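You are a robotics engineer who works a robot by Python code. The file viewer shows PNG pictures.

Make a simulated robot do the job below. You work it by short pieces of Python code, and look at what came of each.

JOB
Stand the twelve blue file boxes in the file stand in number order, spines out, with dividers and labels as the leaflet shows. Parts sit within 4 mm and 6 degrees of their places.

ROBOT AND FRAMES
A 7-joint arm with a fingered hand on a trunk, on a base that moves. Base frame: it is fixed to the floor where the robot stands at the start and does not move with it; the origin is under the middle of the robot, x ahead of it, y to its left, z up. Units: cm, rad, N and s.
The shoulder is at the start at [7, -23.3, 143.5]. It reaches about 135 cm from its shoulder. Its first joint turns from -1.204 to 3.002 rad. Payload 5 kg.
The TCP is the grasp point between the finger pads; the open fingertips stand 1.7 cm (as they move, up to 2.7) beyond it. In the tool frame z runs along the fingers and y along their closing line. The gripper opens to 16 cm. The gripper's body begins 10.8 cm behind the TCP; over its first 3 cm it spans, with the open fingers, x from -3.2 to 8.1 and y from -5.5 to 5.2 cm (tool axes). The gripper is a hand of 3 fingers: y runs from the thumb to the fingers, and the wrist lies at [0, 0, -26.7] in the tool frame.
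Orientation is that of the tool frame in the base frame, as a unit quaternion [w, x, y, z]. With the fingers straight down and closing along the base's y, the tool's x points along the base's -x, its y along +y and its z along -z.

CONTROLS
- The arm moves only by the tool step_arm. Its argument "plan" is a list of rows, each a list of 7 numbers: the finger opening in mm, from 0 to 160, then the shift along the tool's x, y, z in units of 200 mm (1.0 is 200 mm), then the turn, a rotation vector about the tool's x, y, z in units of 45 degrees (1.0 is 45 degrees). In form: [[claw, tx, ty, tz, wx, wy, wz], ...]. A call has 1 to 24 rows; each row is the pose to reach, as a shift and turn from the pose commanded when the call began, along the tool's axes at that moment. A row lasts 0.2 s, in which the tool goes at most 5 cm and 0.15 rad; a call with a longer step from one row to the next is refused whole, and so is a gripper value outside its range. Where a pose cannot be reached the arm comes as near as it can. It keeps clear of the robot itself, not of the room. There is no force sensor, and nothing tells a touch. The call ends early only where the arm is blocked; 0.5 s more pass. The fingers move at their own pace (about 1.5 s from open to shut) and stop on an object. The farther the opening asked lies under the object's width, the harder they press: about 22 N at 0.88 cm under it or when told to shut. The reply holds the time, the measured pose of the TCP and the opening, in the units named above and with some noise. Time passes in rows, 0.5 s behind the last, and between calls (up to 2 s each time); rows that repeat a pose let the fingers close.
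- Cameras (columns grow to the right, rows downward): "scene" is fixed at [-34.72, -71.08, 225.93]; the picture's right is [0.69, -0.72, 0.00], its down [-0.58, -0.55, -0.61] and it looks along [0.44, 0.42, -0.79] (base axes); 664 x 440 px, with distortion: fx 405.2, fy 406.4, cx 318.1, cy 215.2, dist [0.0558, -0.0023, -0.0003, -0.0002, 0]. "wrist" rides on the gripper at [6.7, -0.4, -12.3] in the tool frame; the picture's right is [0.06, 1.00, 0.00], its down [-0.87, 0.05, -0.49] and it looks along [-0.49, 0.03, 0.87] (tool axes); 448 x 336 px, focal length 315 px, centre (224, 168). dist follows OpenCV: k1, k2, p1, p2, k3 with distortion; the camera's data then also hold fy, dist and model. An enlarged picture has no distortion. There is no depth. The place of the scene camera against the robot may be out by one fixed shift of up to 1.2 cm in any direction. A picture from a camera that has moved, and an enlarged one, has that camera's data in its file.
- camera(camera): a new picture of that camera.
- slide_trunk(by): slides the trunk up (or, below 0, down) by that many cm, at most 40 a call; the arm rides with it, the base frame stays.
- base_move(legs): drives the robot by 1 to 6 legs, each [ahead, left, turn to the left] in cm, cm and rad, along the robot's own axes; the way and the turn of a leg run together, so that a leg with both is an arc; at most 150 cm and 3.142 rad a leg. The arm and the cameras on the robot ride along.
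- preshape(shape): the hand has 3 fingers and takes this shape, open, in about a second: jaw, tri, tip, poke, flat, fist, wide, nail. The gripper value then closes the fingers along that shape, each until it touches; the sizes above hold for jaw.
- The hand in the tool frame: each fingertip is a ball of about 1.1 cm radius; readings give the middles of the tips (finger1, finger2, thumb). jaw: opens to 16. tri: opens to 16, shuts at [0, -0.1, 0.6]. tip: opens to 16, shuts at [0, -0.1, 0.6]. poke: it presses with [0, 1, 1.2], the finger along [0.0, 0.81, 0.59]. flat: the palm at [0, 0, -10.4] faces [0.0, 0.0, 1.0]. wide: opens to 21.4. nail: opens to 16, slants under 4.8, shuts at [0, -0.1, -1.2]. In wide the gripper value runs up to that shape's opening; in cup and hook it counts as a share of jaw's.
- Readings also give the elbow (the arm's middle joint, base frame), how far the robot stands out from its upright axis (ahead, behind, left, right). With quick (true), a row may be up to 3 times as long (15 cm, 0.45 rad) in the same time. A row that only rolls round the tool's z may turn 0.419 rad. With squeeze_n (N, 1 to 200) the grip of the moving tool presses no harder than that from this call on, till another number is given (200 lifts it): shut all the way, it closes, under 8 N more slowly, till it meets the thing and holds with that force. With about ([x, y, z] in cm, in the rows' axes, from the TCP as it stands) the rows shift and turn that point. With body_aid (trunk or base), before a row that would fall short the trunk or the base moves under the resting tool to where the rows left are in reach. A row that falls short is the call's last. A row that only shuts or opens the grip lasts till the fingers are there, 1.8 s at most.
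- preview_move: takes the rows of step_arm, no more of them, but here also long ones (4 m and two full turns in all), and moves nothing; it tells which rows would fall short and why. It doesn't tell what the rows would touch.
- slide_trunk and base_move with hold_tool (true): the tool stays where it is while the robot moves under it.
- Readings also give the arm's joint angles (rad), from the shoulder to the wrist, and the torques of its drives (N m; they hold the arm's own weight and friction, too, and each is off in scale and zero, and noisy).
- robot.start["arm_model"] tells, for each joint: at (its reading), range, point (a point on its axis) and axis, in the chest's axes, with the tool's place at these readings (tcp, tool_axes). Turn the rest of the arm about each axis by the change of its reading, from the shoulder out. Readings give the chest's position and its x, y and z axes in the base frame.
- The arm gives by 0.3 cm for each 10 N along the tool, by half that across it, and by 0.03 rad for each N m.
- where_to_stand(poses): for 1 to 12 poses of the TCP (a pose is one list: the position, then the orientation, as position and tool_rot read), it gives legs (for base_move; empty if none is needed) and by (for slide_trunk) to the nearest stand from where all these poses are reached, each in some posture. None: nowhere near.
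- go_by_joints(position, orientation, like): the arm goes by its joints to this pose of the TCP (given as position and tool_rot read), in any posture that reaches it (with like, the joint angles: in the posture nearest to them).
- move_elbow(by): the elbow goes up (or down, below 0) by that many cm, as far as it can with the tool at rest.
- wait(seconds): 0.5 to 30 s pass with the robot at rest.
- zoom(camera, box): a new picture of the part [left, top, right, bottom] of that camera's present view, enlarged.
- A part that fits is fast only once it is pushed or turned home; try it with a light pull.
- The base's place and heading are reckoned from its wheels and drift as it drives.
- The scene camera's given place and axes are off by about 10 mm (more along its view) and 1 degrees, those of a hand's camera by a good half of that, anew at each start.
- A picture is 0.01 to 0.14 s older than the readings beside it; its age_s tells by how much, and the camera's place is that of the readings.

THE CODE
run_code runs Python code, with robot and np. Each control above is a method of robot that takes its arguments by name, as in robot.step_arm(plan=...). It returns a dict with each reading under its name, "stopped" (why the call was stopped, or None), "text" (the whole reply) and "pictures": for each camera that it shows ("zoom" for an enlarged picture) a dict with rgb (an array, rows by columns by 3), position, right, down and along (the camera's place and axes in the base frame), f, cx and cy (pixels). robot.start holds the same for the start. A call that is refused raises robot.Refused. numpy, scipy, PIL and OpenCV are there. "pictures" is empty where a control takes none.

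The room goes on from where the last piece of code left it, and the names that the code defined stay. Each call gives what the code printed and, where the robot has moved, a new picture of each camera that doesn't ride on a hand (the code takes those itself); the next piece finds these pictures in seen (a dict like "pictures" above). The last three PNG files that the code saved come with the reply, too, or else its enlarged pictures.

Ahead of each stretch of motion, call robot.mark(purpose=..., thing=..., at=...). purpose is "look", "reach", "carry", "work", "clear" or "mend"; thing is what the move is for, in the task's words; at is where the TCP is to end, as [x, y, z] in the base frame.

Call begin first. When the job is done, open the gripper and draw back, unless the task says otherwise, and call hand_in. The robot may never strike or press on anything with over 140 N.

Request:
begin()

```text
The code runs in /workdir/runs/start0.
time_s: 0.0
position: [55.74, -57.7, 122.43]
tool_rot: [0.0, 0.0, 1.0, 0.0]
opening: 15.98
shape: jaw
fingertips: [[1.46, 8.9, 0.73], [-1.49, 9.03, 0.75], [0.03, -9.18, 0.47]]
joint angles: [-0.202, 2.094, 0.124, 2.087, -1.215, 0.384, 0.674]
joint torques: [22.87, 36.03, 14.98, -6.15, -0.04, -0.04, -0.11]
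elbow: [16.26, -71.67, 170.75]
trunk travel left (down, up): [-82.5, 11.5]
robot x, y, heading: [0.06, 0.16, -0.0]
stands out: [61.7, 28.0, 28.0, 82.7]
chest position: [0.39, -0.87, 143.45]
chest axes: [[1.0, 0.0, -0.0025], [0.0, 1.0, 0.0057], [0.0025, -0.0057, 1.0]]
at 0 s; pictures: scene
```

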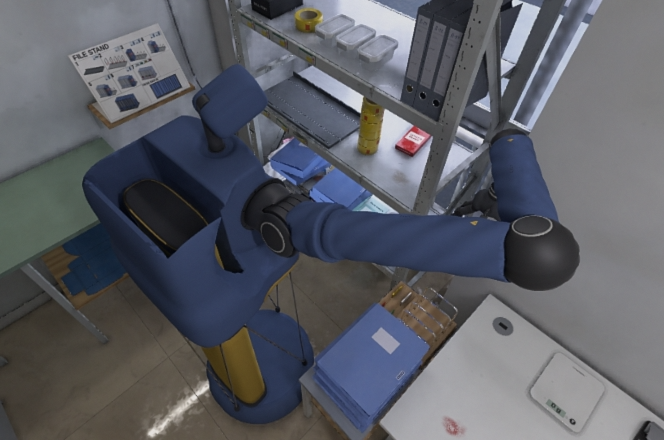

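```python
import numpy as np, cv2
from PIL import Image
print(robot.start.keys())
for k,v in robot.start.items():
    if k not in('pictures',): print(k, v)
def save(p,name):
    Image.fromarray(np.asarray(p['rgb']).astype(np.uint8)).save(name)
r=robot.zoom(camera='scene',box=[60,15,200,130]); p=r['pictures']['zoom']; print(p['rgb'].shape,{k:v for k,v in p.items() if k!='rgb'}); save(p,'leaf.png')
r=robot.zoom(camera='scene',box=[240,50,460,230]); save(r['pictures']['zoom'],'shelf.png')
r=robot.zoom(camera='scene',box=[290,260,480,440]); save(r['pictures']['zoom'],'stool.png')
```

```text
dict_keys(['stopped', 'text', 'time_s', 'position', 'tool_rot', 'opening', 'shape', 'fingertips', 'joint angles', 'joint torques', 'elbow', 'trunk travel left (down, up)', 'robot x, y, heading', 'stands out', 'chest position', 'chest axes', 'pictures', 'arm_model'])
stopped None
text time_s: 0.0
position: [55.74, -57.7, 122.43]
tool_rot: [0.0, 0.0, 1.0, 0.0]
opening: 15.98
shape: jaw
fingertips: [[1.46, 8.9, 0.73], [-1.49, 9.03, 0.75], [0.03, -9.18, 0.47]]
joint angles: [-0.202, 2.094, 0.124, 2.087, -1.215, 0.384, 0.674]
joint torques: [22.87, 36.03, 14.98, -6.15, -0.04, -0.04, -0.11]
elbow: [16.26, -71.67, 170.75]
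trunk travel left (down, up): [-82.5, 11.5]
robot x, y, heading: [0.06, 0.16, -0.0]
stands out: [61.7, 28.0, 28.0, 82.7]
chest position: [0.39, -0.87, 143.45]
chest axes: [[1.0, 0.0, -0.0025], [0.0, 1.0, 0.0057], [0.0025, -0.0057, 1.0]]
time_s 0.0
position [55.74, -57.7, 122.43]
tool_rot [0.0, 0.0, 1.0, 0.0]
opening 15.98
shape jaw
fingertips [[1.46, 8.9, 0.73], [-1.49, 9.03, 0.75], [0.03, -9.18, 0.47]]
joint angles [-0.202, 2.094, 0.124, 2.087, -1.215, 0.384, 0.674]
joint torques [22.87, 36.03, 14.98, -6.15, -0.04, -0.04, -0.11]
elbow [16.26, -71.67, 170.75]
trunk travel left (down, up) [-82.5, 11.5]
robot x, y, heading [0.06, 0.16, -0.0]
stands out [61.7, 28.0, 28.0, 82.7]
chest position [0.39, -0.87, 143.45]
chest axes [[1.0, 0.0, -0.0025], [0.0, 1.0, 0.0057], [0.0025, -0.0057, 1.0]]
arm_model {'at': [-0.20228, 2.09527, 0.12339, 2.08741, -1.21388, 0.38467, 0.67422], 'range': [[-1.15192, 2.96706], [-0.40143, 2.56563], [-2.56563, 2.56563], [0.03491, 2.51327], [-1.46608, 1.46608], [-2.00713, 2.00713], [-3.00197, 3.00197]], 'point': [[6.63, -13.7, 0.15], [6.63, -22.5, 0.2], [8.31, -37.03, 8.55], [15.96, -70.72, 27.69], [52.71, -53.1, 15.33], [54.95, -55.96, 6.64], [54.97, -56.02, 1.14]], 'axis': [[0.0, -1.0, 0.0057], [-0.9801, 0.0012, 0.1984], [0.0993, -0.8628, 0.4957], [0.0498, 0.5019, 0.8635], [0.5772, -0.72, 0.3852], [0.7811, 0.6244, -0.0034], [0.0041, -0.0106, -0.9999]], 'slides': [False, False, False, False, False, False, False], 'tcp': [55.06, -56.24, -20.03], 'tool_axes': [[-1.0, -0.0001, -0.0041], [-0.0001, 0.9999, -0.0106], [0.0041, -0.0106, -0.9999]]}
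(441, 664, 3) {'position': array([-34.72, -71.08, 225.93]), 'right': array([ 0.6903, -0.7235,  0.    ]), 'down': array([-0.5751, -0.5487, -0.6068]), 'along': array([ 0.439 ,  0.4188, -0.7949]), 'f': 1577.2, 'cx': 1048.2, 'cy': 763.2, 'age_s': 0.038}
at 0 s; pictures: leaf.png, shelf.png, stool.png
```

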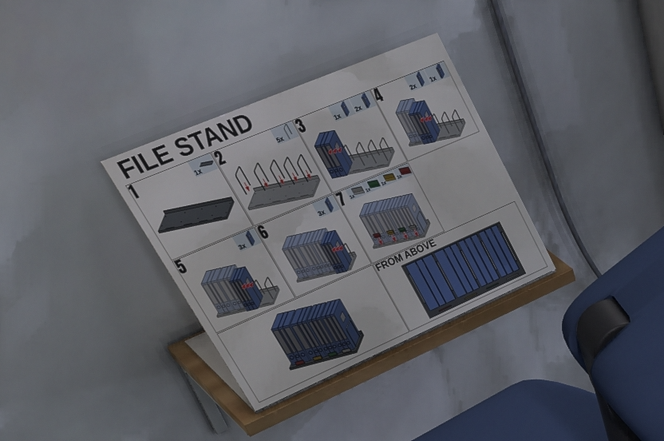

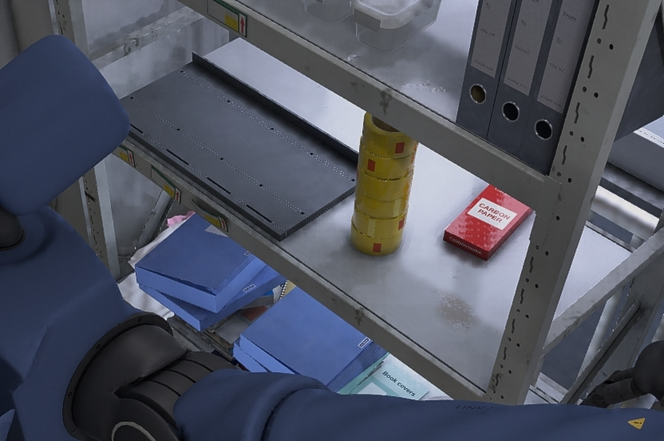

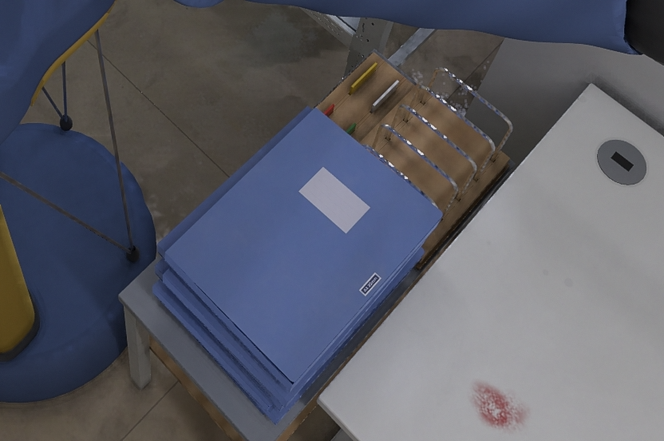

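```python
def z(box,name,cam='scene',scale=1):
    r=robot.zoom(camera=cam,box=list(box)); p=r['pictures']['zoom']
    im=Image.fromarray(np.asarray(p['rgb']).astype(np.uint8))
    if scale!=1: im=im.resize((int(im.width*scale),int(im.height*scale)),Image.LANCZOS)
    im.save(name); return p
p=z([75,40,135,85],'a.png',scale=1.5); print(p['f'])
p=z([120,25,180,80],'b.png',scale=1.5)
p=z([105,68,185,120],'c.png',scale=1.5)
```

```text
4020.4
at 0 s; pictures: a.png, b.png, c.png
```

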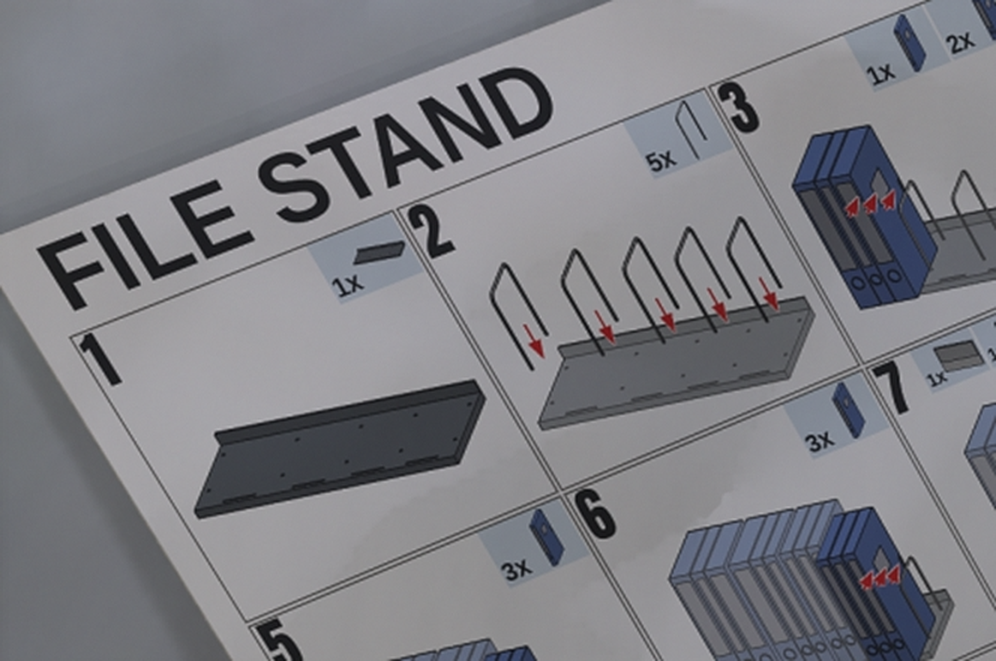

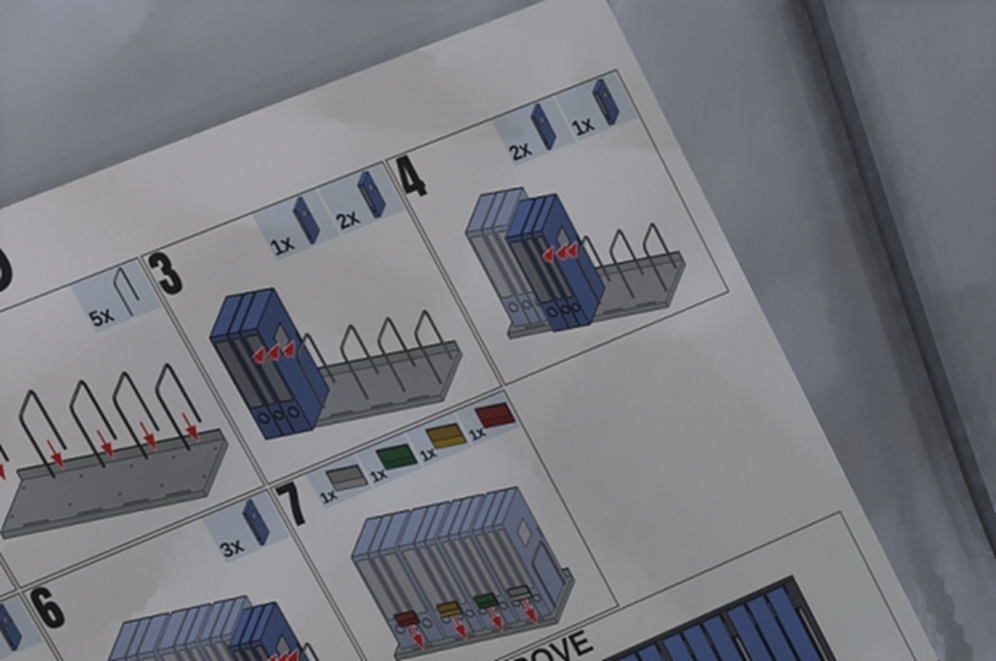

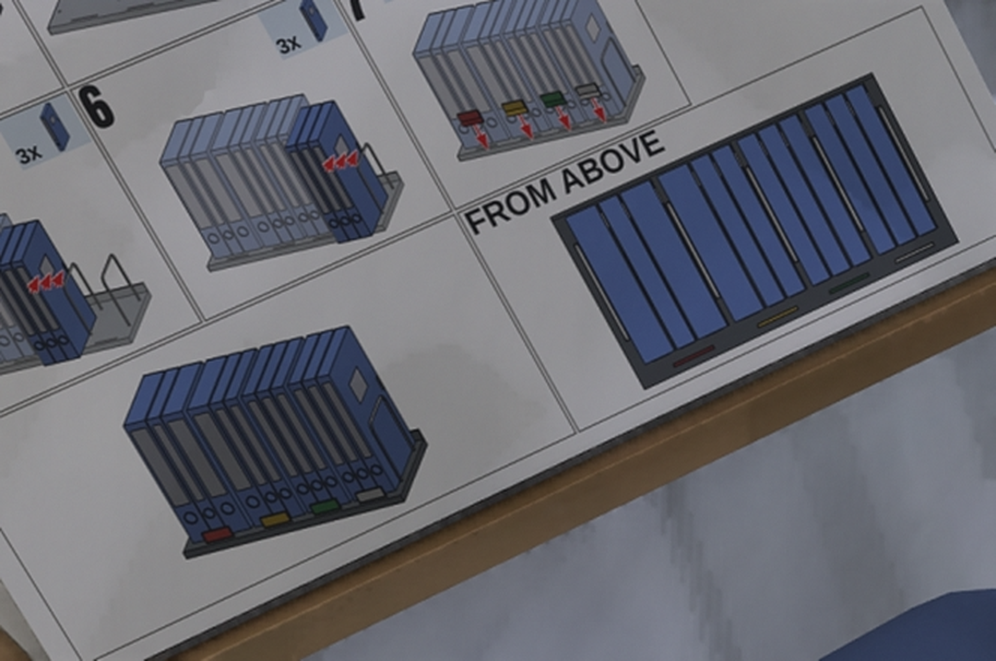

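```python
p=z([255,65,375,155],'a.png',scale=1.5); print(p['f'])
p=z([260,130,400,225],'b.png',scale=1.5)
p=z([375,275,470,350],'c.png',scale=1.5)
```

```text
2010.2
at 0 s; pictures: a.png, b.png, c.png
```

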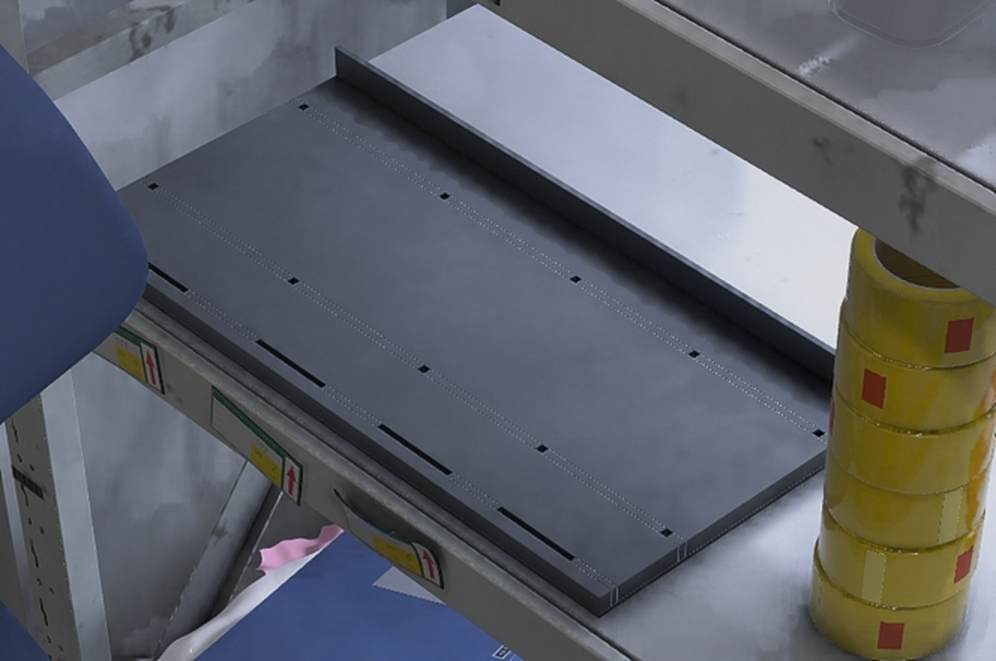

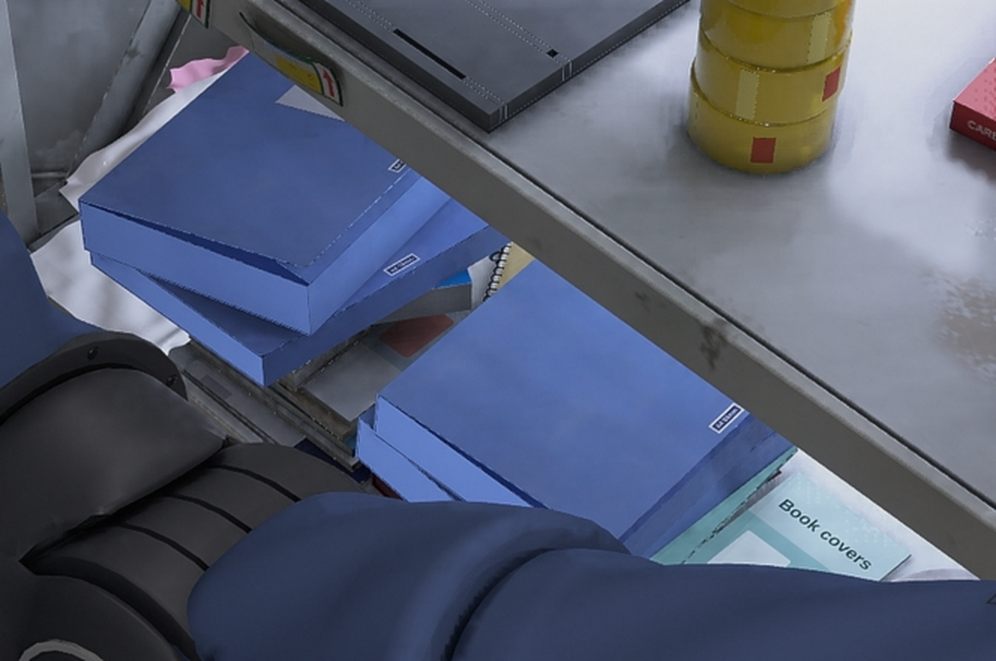

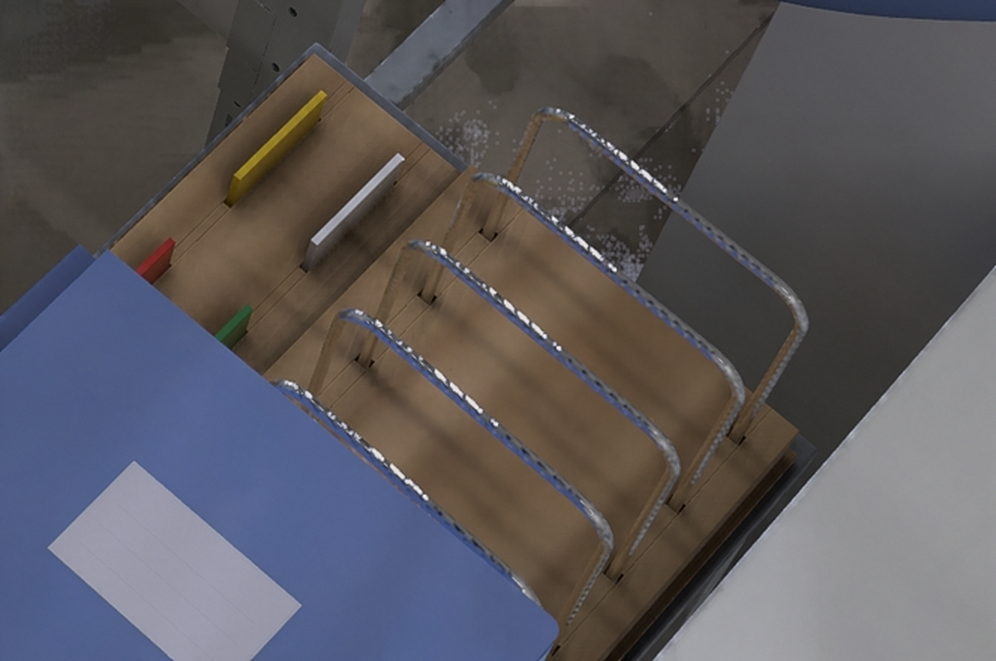

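```python
r=robot.camera(camera='wrist'); p=r['pictures']['wrist']; print({k:v for k,v in p.items() if k!='rgb'})
Image.fromarray(p['rgb']).resize((896,672),Image.LANCZOS).save('a.png')
r=robot.camera(camera='scene'); p=r['pictures']['scene']; print({k:v for k,v in p.items() if k!='rgb'})
Image.fromarray(p['rgb']).resize((1328,880),Image.LANCZOS).save('b.png')
p=z([200,0,540,225],'c.png',scale=1.8)
```

```text
{'position': array([ 49.2 , -57.99, 134.62]), 'right': array([-6.28e-02,  9.98e-01,  6.00e-04]), 'down': array([0.8686, 0.0544, 0.4925]), 'along': array([ 0.4915,  0.0314, -0.8703]), 'f': 314.8, 'cx': 224.0, 'cy': 168.0, 'age_s': 0.025}
{'position': array([-34.72, -71.08, 225.93]), 'right': array([ 0.6903, -0.7235,  0.    ]), 'down': array([-0.5751, -0.5487, -0.6068]), 'along': array([ 0.439 ,  0.4188, -0.7949]), 'f': 405.2, 'cx': 318.1, 'cy': 215.2, 'fy': 406.4, 'dist': array([ 0.0558, -0.0023, -0.0003, -0.0002,  0.    ]), 'model': 'radial', 'age_s': 0.038}
at 0 s; pictures: a.png, b.png, c.png
```

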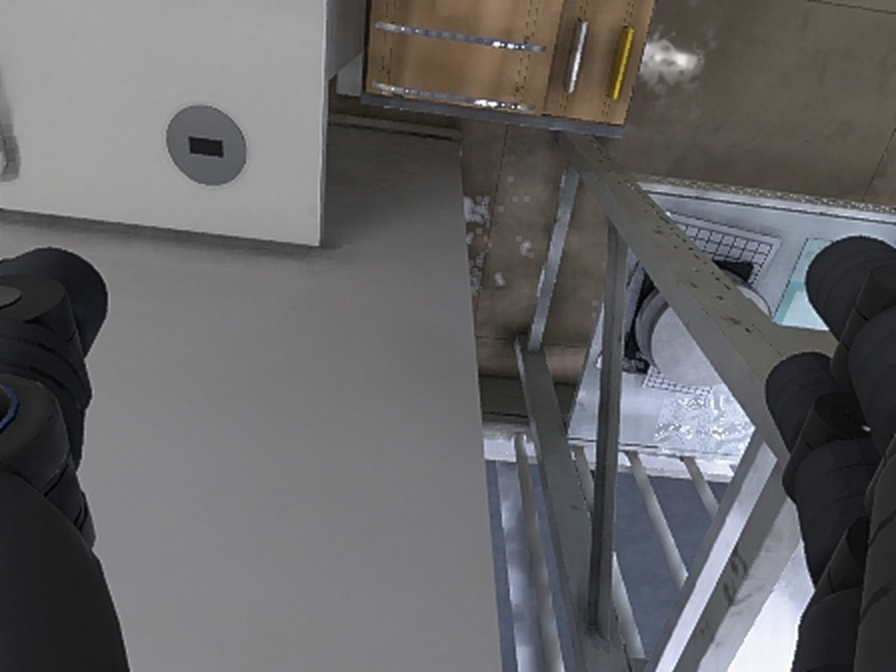

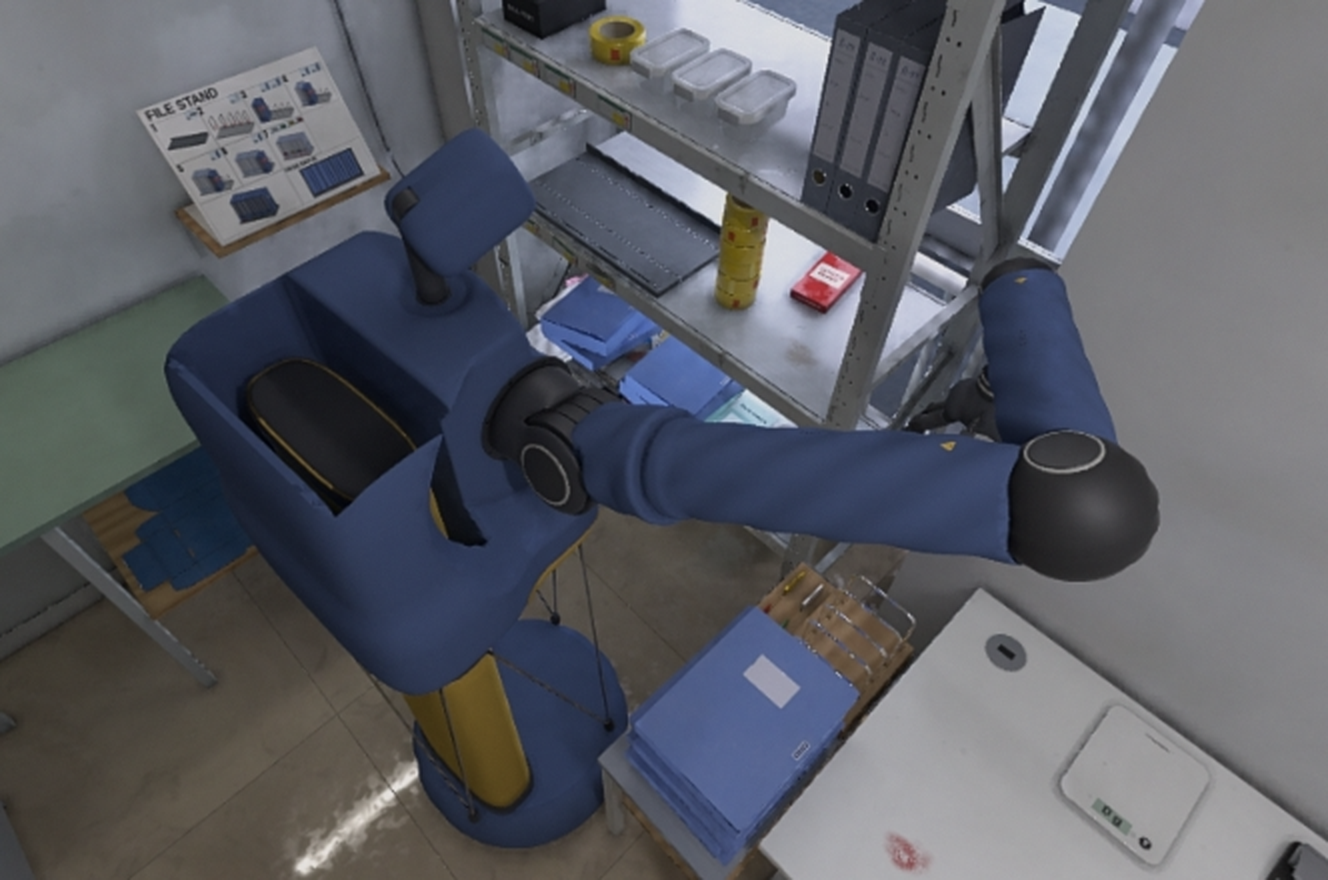

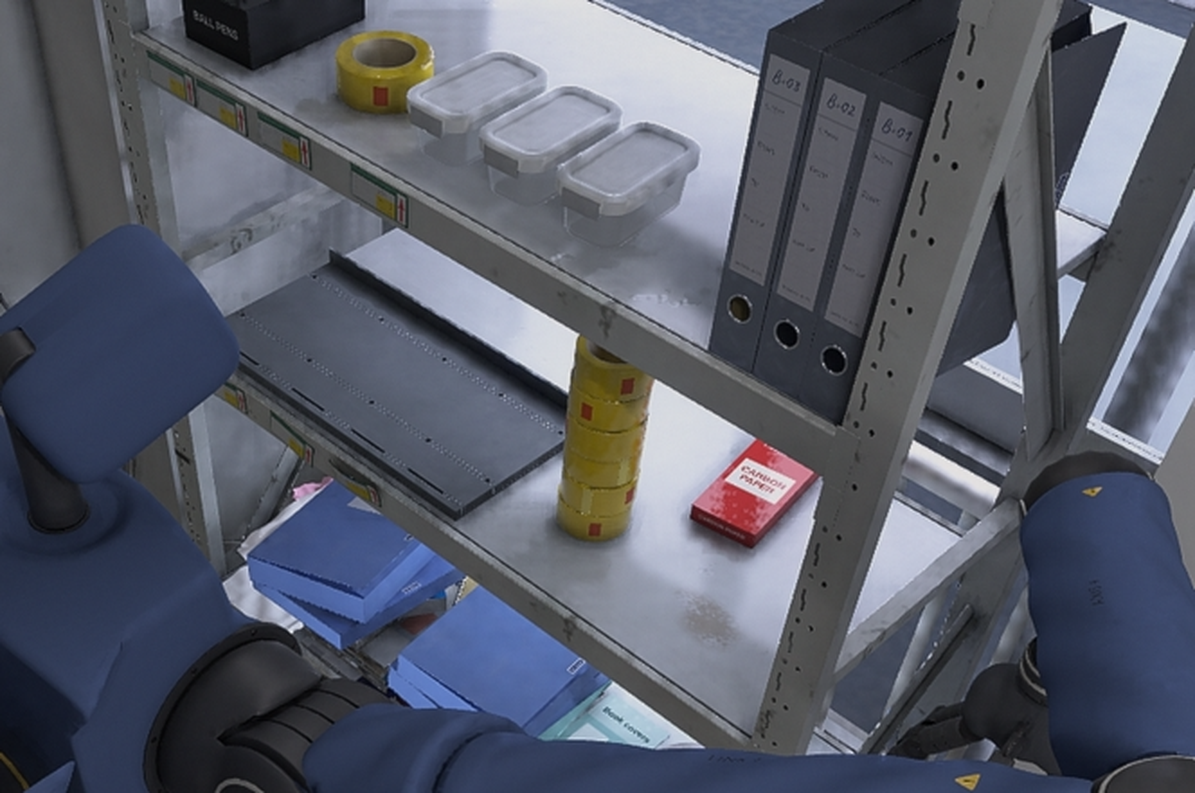

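```python
from scipy.spatial.transform import Rotation as Rot
np.set_printoptions(precision=2,suppress=True,linewidth=160)
def ray(p,u,v):
    if 'dist' in p and p.get('dist') is not None:
        K=np.array([[p['f'],0,p['cx']],[0,p.get('fy',p['f']),p['cy']],[0,0,1]])
        x,y=cv2.undistortPoints(np.array([[[u,v]]],float),K,np.array(p['dist']))[0,0]
    else:
        x=(u-p['cx'])/p['f']; y=(v-p['cy'])/p['f']
    d=np.array(p['along'])+x*np.array(p['right'])+y*np.array(p['down'])
    return np.array(p['position'],float),d/np.linalg.norm(d)
def hit(p,u,v,ax,val):
    o,d=ray(p,u,v); return o+d*(val-o[ax])/d[ax]
def proj(p,X):
    X=np.atleast_2d(np.array(X,float))-np.array(p['position'])
    x=X@np.array(p['right']);y=X@np.array(p['down']);zz=X@np.array(p['along'])
    x=x/zz;y=y/zz
    if 'dist' in p and p.get('dist') is not None:
        k1,k2,p1,p2,k3=p['dist'];r2=x*x+y*y;s=1+k1*r2+k2*r2*r2
        x,y=x*s+2*p1*x*y+p2*(r2+2*x*x),y*s+p1*(r2+2*y*y)+2*p2*x*y
    return np.stack([p['cx']+p['f']*x,p['cy']+p.get('fy',p['f'])*y],1)
def tri(obs):
    A=np.zeros((3,3));b=np.zeros(3);L=[]
    for p,u,v in obs:
        o,d=ray(p,u,v);M=np.eye(3)-np.outer(d,d);A+=M;b+=M@o;L.append((o,M))
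    X=np.linalg.solve(A,b)
    return X,[round(float(np.linalg.norm(M@(X-o))),2) for o,M in L]
def scaled(p,s):
    q=dict(p); q['f']=p['f']*s; q['cx']=(p['cx']+0.5)*s-0.5; q['cy']=(p['cy']+0.5)*s-0.5
    if 'fy' in p: q['fy']=p['fy']*s
    q['rgb']=np.asarray(Image.fromarray(np.asarray(p['rgb']).astype(np.uint8)).resize((int(p['rgb'].shape[1]*s),int(p['rgb'].shape[0]*s)),Image.LANCZOS))
    return q
P={}
def z(box,name,cam='scene',scale=1.5):
    r=robot.zoom(camera=cam,box=[float(b) for b in box]); p=scaled(r['pictures']['zoom'],scale)
    save(p,name+'.png'); P[name]=p; return p
def cam(name,c='wrist',scale=2):
    p=scaled(robot.camera(camera=c)['pictures'][c],scale); save(p,name+'.png'); P[name]=p; return p
w0=cam('w0')
z([295,295,445,440],'s_stack')
z([300,345,390,440],'s_stack2')
z([375,275,470,350],'s_parts')
```

```text
at 0 s; pictures: s_stack.png, s_stack2.png, s_parts.png
```

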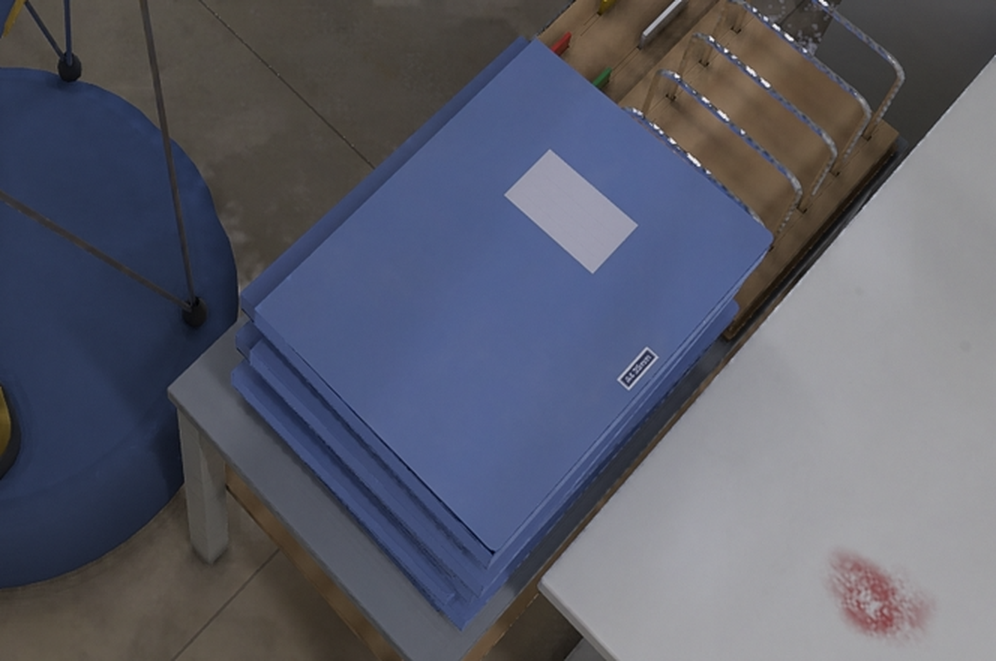

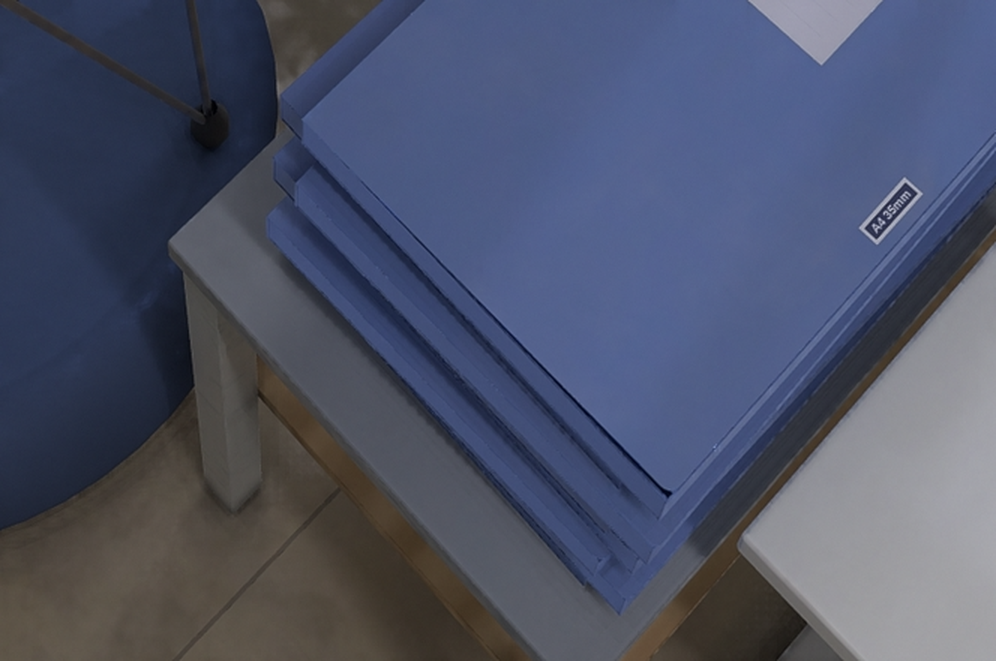

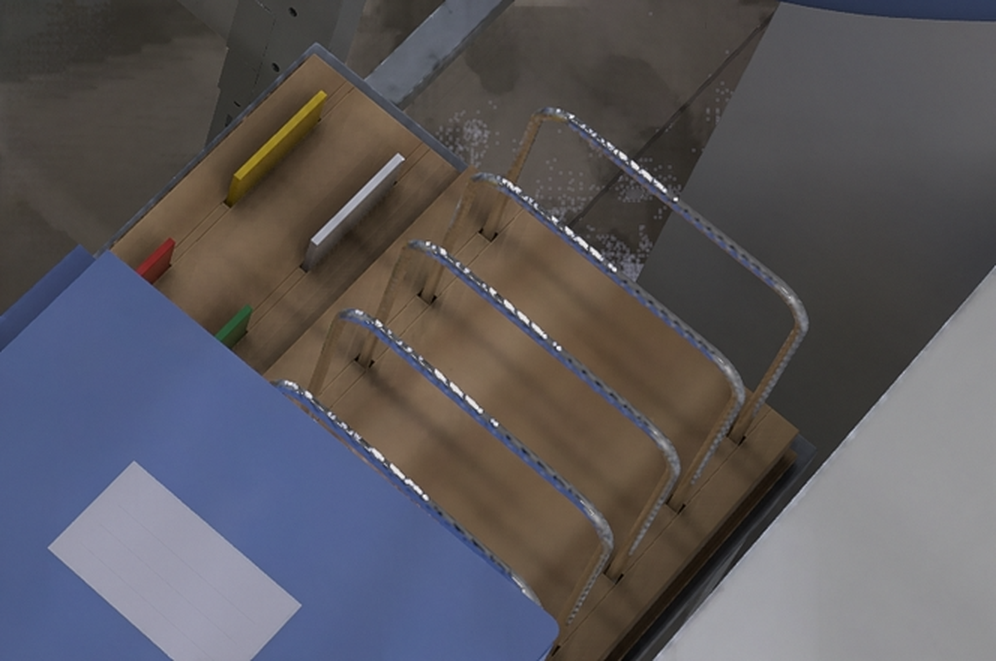

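```python
s=P['s_parts']
print('yellow far',tri([(w0,616,96),(s,323,93)]))
print('yellow near',tri([(w0,628,28),(s,235,176)]))
print('white far',tri([(w0,571,92),(s,401,155)]))
print('white near',tri([(w0,583,22),(s,313,242)]))
print('stool corner',tri([(w0,624,135),(s,317,44)]))
S=cam('S0','scene',2)
print('desk corner',tri([(w0,320,245),(S,980,588)]))
print('grommet',tri([(w0,206,146),(S,1006,652)]))
z([150,0,330,225],'a'); z([380,0,600,260],'b')
z([0,0,448,336],'c','wrist')
```

```text
yellow far (array([ 60.72, -36.07,  48.61]), [0.51, 0.51])
yellow near (array([ 52.84, -36.09,  49.56]), [0.23, 0.23])
white far (array([ 60.74, -41.57,  48.16]), [0.23, 0.23])
white near (array([ 52.56, -41.55,  49.62]), [0.11, 0.11])
stool corner (array([ 66.65, -32.44,  42.07]), [0.75, 0.75])
desk corner (array([ 76.58, -70.29,  63.73]), [1.53, 1.53])
grommet (array([ 64.78, -80.96,  67.73]), [1.48, 1.48])
at 0 s; pictures: a.png, b.png, c.png
```

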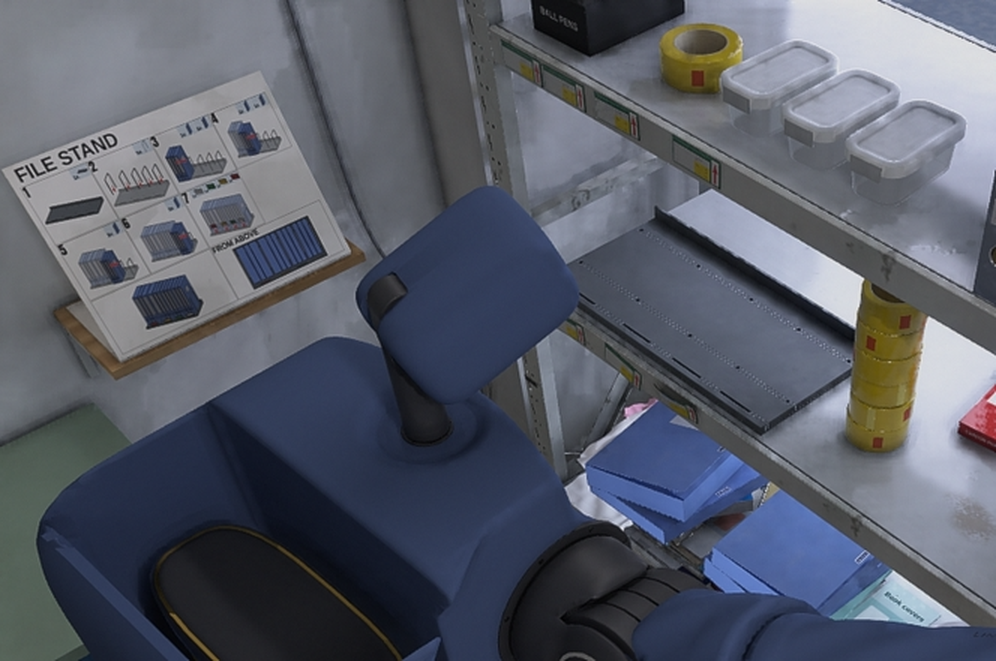

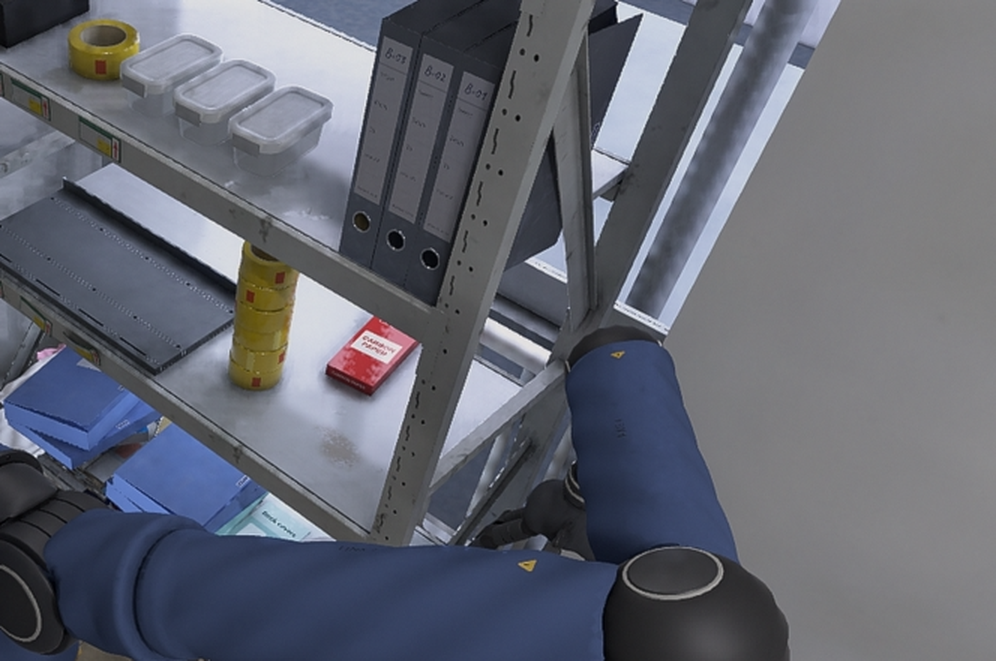

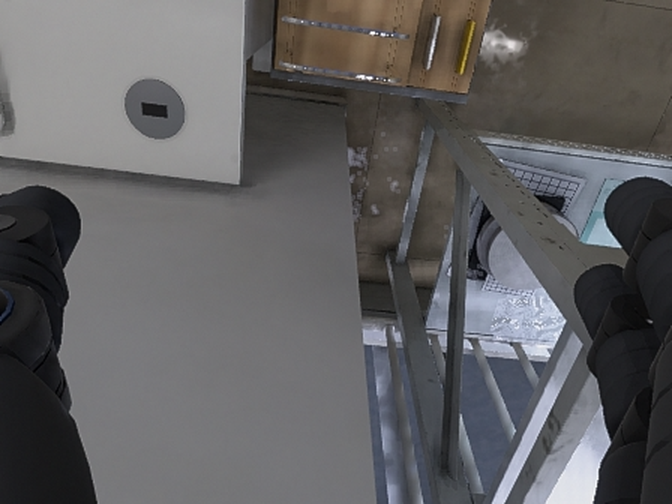

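```python
s=P['s_stack']
for zz in (65,70,75,80):
    c=np.array([hit(s,u,v,2,zz) for u,v in [(254,318),(537,38),(773,240),(493,553)]])
    print(zz,c[:,:2].round(1).tolist(),np.linalg.norm(c-np.roll(c,1,0),axis=1))
print('stool leg',hit(s,212,560,2,0), 'top corner',[hit(s,169,390,2,h) for h in (40,45,50)])
sp=z([255,65,375,155],'s_plate')
hol=[(153,186),(303,106),(293,281),(445,196),(424,369),(575,279),(542,448),(694,354),(666,533),(818,433)]
for zz in (75,80,85,90,95,100):
    c=np.array([hit(sp,u,v,2,zz) for u,v in hol])
    print(zz,c[:,:2].round(1).tolist())
print('posts floor', hit(w0,525,345,2,0), hit(w0,565,140,2,0), hit(S,790,575,2,0), hit(w0,460,140,2,0))
```

```text
65 [[1.6, -36.0], [37.8, -37.3], [37.1, -63.7], [1.4, -62.0]] [25.96 36.3  26.4  35.77]
70 [[0.4, -37.1], [35.6, -38.4], [34.9, -64.0], [0.3, -62.3]] [25.16 35.17 25.58 34.66]
75 [[-0.7, -38.2], [33.3, -39.4], [32.6, -64.2], [-0.9, -62.6]] [24.35 34.04 24.76 33.54]
80 [[-1.8, -39.3], [31.1, -40.5], [30.4, -64.4], [-2.0, -62.9]] [23.54 32.92 23.94 32.43]
stool leg [ -5.77 -36.58   0.  ] top corner [array([ -3.2 , -29.42,  40.  ]), array([ -4.05, -30.54,  45.  ]), array([ -4.9 , -31.66,  50.  ])]
75 [[96.5, 95.9], [112.7, 95.0], [95.9, 78.6], [112.1, 77.6], [95.4, 63.4], [111.6, 62.5], [95.0, 50.5], [111.2, 49.5], [94.4, 37.4], [110.7, 36.5]]
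80 [[92.2, 90.3], [107.8, 89.5], [91.6, 73.6], [107.3, 72.7], [91.1, 59.0], [106.7, 58.1], [90.7, 46.4], [106.3, 45.5], [90.2, 33.8], [105.9, 32.9]]
85 [[87.8, 84.8], [102.9, 84.0], [87.2, 68.7], [102.4, 67.7], [86.8, 54.5], [101.9, 53.7], [86.4, 42.4], [101.5, 41.5], [85.9, 30.2], [101.1, 29.4]]
90 [[83.5, 79.3], [98.1, 78.5], [82.9, 63.7], [97.5, 62.8], [82.5, 50.0], [97.0, 49.2], [82.1, 38.4], [96.7, 37.5], [81.6, 26.6], [96.2, 25.8]]
95 [[79.1, 73.8], [93.2, 73.0], [78.6, 58.8], [92.7, 57.9], [78.2, 45.6], [92.2, 44.8], [77.8, 34.4], [91.8, 33.5], [77.3, 23.0], [91.4, 22.2]]
100 [[74.8, 68.2], [88.3, 67.5], [74.3, 53.8], [87.8, 53.0], [73.8, 41.1], [87.3, 40.4], [73.5, 30.3], [87.0, 29.5], [73.0, 19.4], [86.6, 18.7]]
posts floor [126.46 -34.08   0.  ] [ 76.65 -31.81   0.  ] [ 82.37 -24.63   0.  ] [ 78.03 -53.7    0.  ]
at 0 s; pictures: s_plate.png
```

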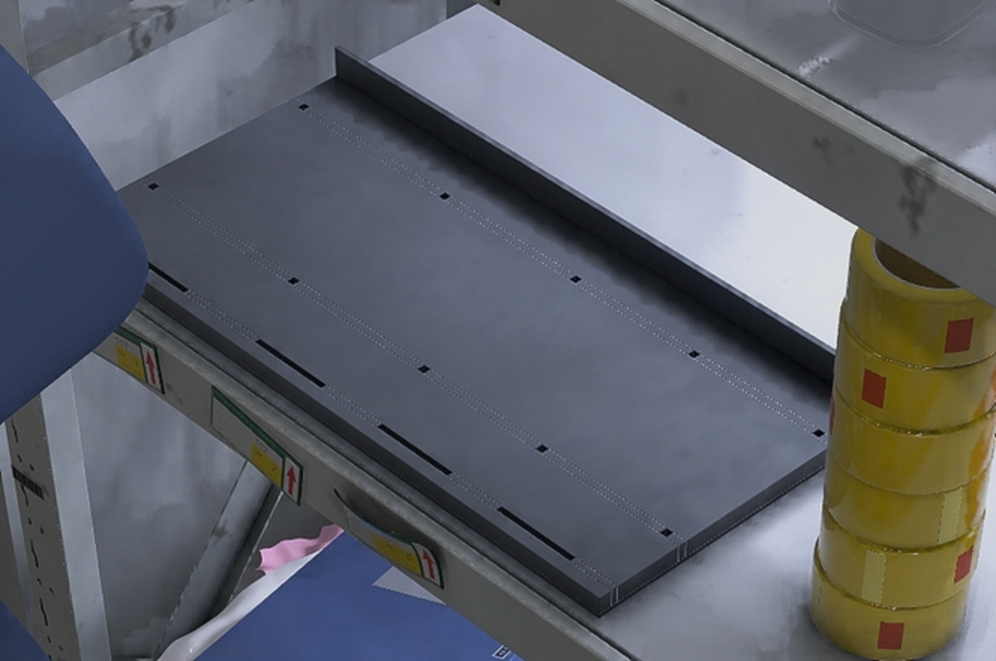

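```python
print('green leg',hit(S,210,683,2,0))
for h in (65,70,75): print('green',h,hit(S,200,275,2,h),hit(S,200,447,2,h),hit(S,0,548,2,h),hit(S,0,368,2,h))
for y in (90,100,110,120): print('ledge',y,hit(S,218,254,1,y),hit(S,390,175,1,y),hit(S,178,208,1,y))
print('wall floor',hit(S,0,660,2,0),hit(S,110,600,2,0))
for x in (74,78,82):
    print('rack x',x,'upper L',hit(S,478,20,0,x),'upper R',hit(S,875,245,0,x),'upper R low',hit(S,868,272,0,x),'mid R',hit(S,828,425,0,x),'mid',hit(S,660,302,0,x))
AM=robot.start['arm_model']
q0=np.array(AM['at']);PT=np.array(AM['point']);AX=np.array(AM['axis']);AX=AX/np.linalg.norm(AX,axis=1)[:,None]
RG=np.array(AM['range']);TCP0=np.array(AM['tcp']);TA=np.array(AM['tool_axes']).T
U,_,Vt=np.linalg.svd(TA);TA=U@Vt
def fkc(q):
    R=np.eye(3);t=np.zeros(3);pts=[];axs=[]
    for i in range(7):
        p=R@PT[i]+t;a=R@AX[i];pts.append(p);axs.append(a)
        Ri=Rot.from_rotvec(a*(q[i]-q0[i])).as_matrix()
        R=Ri@R;t=Ri@(t-p)+p
    return R@TCP0+t,R@TA,np.array(pts),np.array(axs)
p_,R_,pts,axs=fkc(np.zeros(7));print(p_,R_,pts,axs,sep='\n')
import inspect
print([m for m in dir(robot) if not m.startswith('_')])
```

```text
green leg [-56.02  73.16   0.  ]
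green 65 [  8.28 142.96  65.  ] [-22.44  86.87  65.  ] [-65.16  92.19  65.  ] [-44.02 145.88  65.  ]
green 70 [  6.95 136.31  70.  ] [-22.82  81.96  70.  ] [-64.21  87.12  70.  ] [-43.73 139.14  70.  ]
green 75 [  5.61 129.66  75.  ] [-23.2   77.06  75.  ] [-63.27  82.05  75.  ] [-43.45 132.4   75.  ]
ledge 90 [  2.96  90.   107.37] [ 47.1   90.   105.07] [  0.4   90.   120.66]
ledge 100 [  5.3  100.   100.01] [ 52.18 100.    97.57] [  2.58 100.   114.12]
ledge 110 [  7.64 110.    92.65] [ 57.26 110.    90.07] [  4.76 110.   107.58]
ledge 120 [  9.98 120.    85.29] [ 62.34 120.    82.57] [  6.94 120.   101.05]
wall floor [-91.51 121.44  -0.  ] [-63.2  117.46   0.  ]
rack x 74 upper L [ 74.    81.54 135.4 ] upper R [ 74.   -24.24 133.26] upper R low [ 74.   -24.44 127.31] mid R [ 74.   -25.76  84.02] mid [74.   24.79 87.76]
rack x 78 upper L [ 78.    87.15 132.07] upper R [ 78.   -22.52 129.85] upper R low [ 78.   -22.73 123.68] mid R [ 78.   -24.09  78.8 ] mid [78.   28.32 82.68]
rack x 82 upper L [ 82.    92.77 128.73] upper R [ 82.   -20.79 126.44] upper R low [ 82.   -21.01 120.06] mid R [ 82.   -22.42  73.58] mid [82.   31.85 77.6 ]
[   6.98  -23.26 -134.47]
[[ 0.    1.    0.  ]
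 [ 1.   -0.   -0.01]
 [-0.01  0.   -1.  ]]
[[   6.63  -13.7     0.15]
 [   6.63  -22.5     0.2 ]
 [   6.68  -22.6   -16.64]
 [  10.55  -22.82  -55.95]
 [   6.89  -23.07  -98.38]
 [   6.91  -23.11 -107.8 ]
 [   6.93  -23.14 -113.3 ]]
[[ 0.   -1.    0.01]
 [-1.    0.   -0.  ]
 [ 0.   -0.01 -1.  ]
 [-0.   -1.    0.01]
 [-1.    0.   -0.  ]
 [-0.   -1.    0.01]
 [ 0.   -0.01 -1.  ]]
['Refused', 'start']
at 0 s; pictures: none, as the robot has not moved
```

```python
from scipy.optimize import least_squares
def Rz(a): return Rot.from_rotvec([0,0,a]).as_matrix()
def frame(zv,xv):
    zv=np.array(zv,float);zv/=np.linalg.norm(zv);xv=np.array(xv,float);xv-=zv*(xv@zv);xv/=np.linalg.norm(xv)
    return np.stack([xv,np.cross(zv,xv),zv],1)
def aim(az,dn,roll=0):
    az,dn=np.radians(az),np.radians(dn)
    zv=[np.cos(az)*np.cos(dn),np.sin(az)*np.cos(dn),-np.sin(dn)]
    xv=[np.cos(az)*np.sin(dn),np.sin(az)*np.sin(dn),np.cos(dn)]
    return frame(zv,xv)@Rz(np.radians(roll))
def quat(R):
    x,y,z_,w=Rot.from_matrix(R).as_quat();return [float(w),float(x),float(y),float(z_)]
def mat(q): return Rot.from_quat([q[1],q[2],q[3],q[0]]).as_matrix()
def rodr(a,t):
    K=np.array([[0,-a[2],a[1]],[a[2],0,-a[0]],[-a[1],a[0],0]]);return np.eye(3)+np.sin(t)*K+(1-np.cos(t))*K@K
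def fkc(q):
    R=np.eye(3);t=np.zeros(3);pts=[];axs=[]
    for i in range(7):
        p=R@PT[i]+t;a=R@AX[i];pts.append(p);axs.append(a)
        Ri=rodr(a,q[i]-q0[i]);R=Ri@R;t=Ri@(t-p)+p
    return R@TCP0+t,R@TA,np.array(pts),np.array(axs)
def logR(R):
    v=np.array([R[2,1]-R[1,2],R[0,2]-R[2,0],R[1,0]-R[0,1]])/2;s=np.linalg.norm(v);c=(np.trace(R)-1)/2
    if s<1e-6: return v if c>0 else Rot.from_matrix(R).as_rotvec()
    return v/s*np.arctan2(s,c)
MID=RG.mean(1);HALF=(RG[:,1]-RG[:,0])/2
def ik(p,R,q,ch,it=60,ns=0.1):
    cp,cR=ch;pt=cR.T@(np.array(p)-cp);Rt=cR.T@R;q=np.array(q,float)
    for k in range(it):
        a,b,pts,axs=fkc(q)
        e=np.r_[(pt-a)/30,logR(Rt@b.T)]
        J=np.vstack([np.cross(axs,a-pts).T/30,axs.T])
        Ji=J.T@np.linalg.inv(J@J.T+1e-3*np.eye(6))
        u=(q-MID)/HALF
        g=-ns*u**5 if k<it-10 else 0*u
        dq=Ji@e+(np.eye(7)-Ji@J)@g
        m=np.abs(dq).max()
        if m>0.4:dq*=0.4/m
        q=np.clip(q+dq,RG[:,0],RG[:,1])
        if m<1e-4:break
    return q,np.linalg.norm(e)
def chest(bx,by,h,zc): return np.array([bx,by,zc])+Rz(h)@np.array([0.3,-1.0,0]),Rz(h)
def margin(q): return np.minimum(q-RG[:,0],RG[:,1]-q).min()
rng=np.random.default_rng(0)
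def iks(p,R,ch,n=8):
    out=[]
    seeds=[[0,0.5,0,1.5,0,0,0],[0.5,1.2,0,1.5,0,0,0],q0,[-0.3,0.3,-1,1.5,0,0,1]]+[MID+HALF*rng.uniform(-.7,.7,7) for _ in range(n-4)]
    for s in seeds:
        q,e=ik(p,R,s,ch,40)
        if e<0.01: out.append((margin(q),q,ch[0]+ch[1]@fkc(q)[2][3]))
    return sorted(out,key=lambda t:-t[0])
Rbox=frame([0,-1,0],[1,0,0])
poses={'boxhi':([15,-35,75],Rbox),'boxlo':([15,-35,47],Rbox),'boxpre':([15,-20,50],Rbox),'hook':([15,-65,50],aim(-90,70)),
 'div':([60,-52,58],aim(-90,45)),'divL':([90,85,98],aim(0,45)),'inL':([84,82,101],aim(0,0)),'preL':([60,82,103],aim(0,0)),'preR':([60,32,103],aim(0,0)),'low':([85,55,48],aim(0,0,90))}
import time
for b in [(0,40,0),(10,45,0),(5,45,-0.5),(15,50,-0.5),(0,30,-0.4)]:
  for zc in (105,125):
    t=time.time();ch=chest(*b,zc);row=[]
    for k,(p,R) in poses.items():
        o=iks(p,R,ch,6);row.append('%s %.2f'%(k,o[0][0]) if o else k+' --')
    print(b,zc,row)
print(time.time()-t)
```

```text
(0, 40, 0) 105 ['boxhi --', 'boxlo 0.31', 'boxpre 0.15', 'hook 0.63', 'div 0.36', 'divL --', 'inL --', 'preL --', 'preR --', 'low 0.22']
(0, 40, 0) 125 ['boxhi 0.30', 'boxlo 0.29', 'boxpre 0.16', 'hook 0.96', 'div 0.70', 'divL 0.02', 'inL 0.04', 'preL --', 'preR --', 'low 0.25']
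(10, 45, 0) 105 ['boxhi 0.04', 'boxlo 0.36', 'boxpre 0.22', 'hook 0.63', 'div 0.41', 'divL 0.05', 'inL 0.05', 'preL --', 'preR --', 'low 0.09']
(10, 45, 0) 125 ['boxhi 0.34', 'boxlo 0.30', 'boxpre 0.21', 'hook 0.98', 'div 0.73', 'divL --', 'inL --', 'preL --', 'preR --', 'low 0.36']
(5, 45, -0.5) 105 ['boxhi 0.09', 'boxlo 0.48', 'boxpre 0.35', 'hook 0.39', 'div 0.25', 'divL --', 'inL --', 'preL --', 'preR --', 'low 0.26']
(5, 45, -0.5) 125 ['boxhi 0.43', 'boxlo 0.44', 'boxpre 0.32', 'hook 0.64', 'div 0.57', 'divL --', 'inL --', 'preL --', 'preR 0.02', 'low 0.04']
(15, 50, -0.5) 105 ['boxhi 0.11', 'boxlo 0.52', 'boxpre 0.40', 'hook 0.41', 'div 0.50', 'divL --', 'inL --', 'preL --', 'preR --', 'low 0.18']
(15, 50, -0.5) 125 ['boxhi 0.45', 'boxlo 0.49', 'boxpre 0.37', 'hook 0.76', 'div 0.68', 'divL --', 'inL --', 'preL 0.07', 'preR --', 'low 0.30']
(0, 30, -0.4) 105 ['boxhi --', 'boxlo 0.32', 'boxpre 0.20', 'hook 0.56', 'div 0.21', 'divL --', 'inL --', 'preL --', 'preR --', 'low 0.00']
(0, 30, -0.4) 125 ['boxhi 0.32', 'boxlo 0.30', 'boxpre 0.16', 'hook 0.82', 'div 0.54', 'divL --', 'inL --', 'preL --', 'preR 0.20', 'low --']
1.7800257205963135
at 0 s; pictures: none, as the robot has not moved
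```

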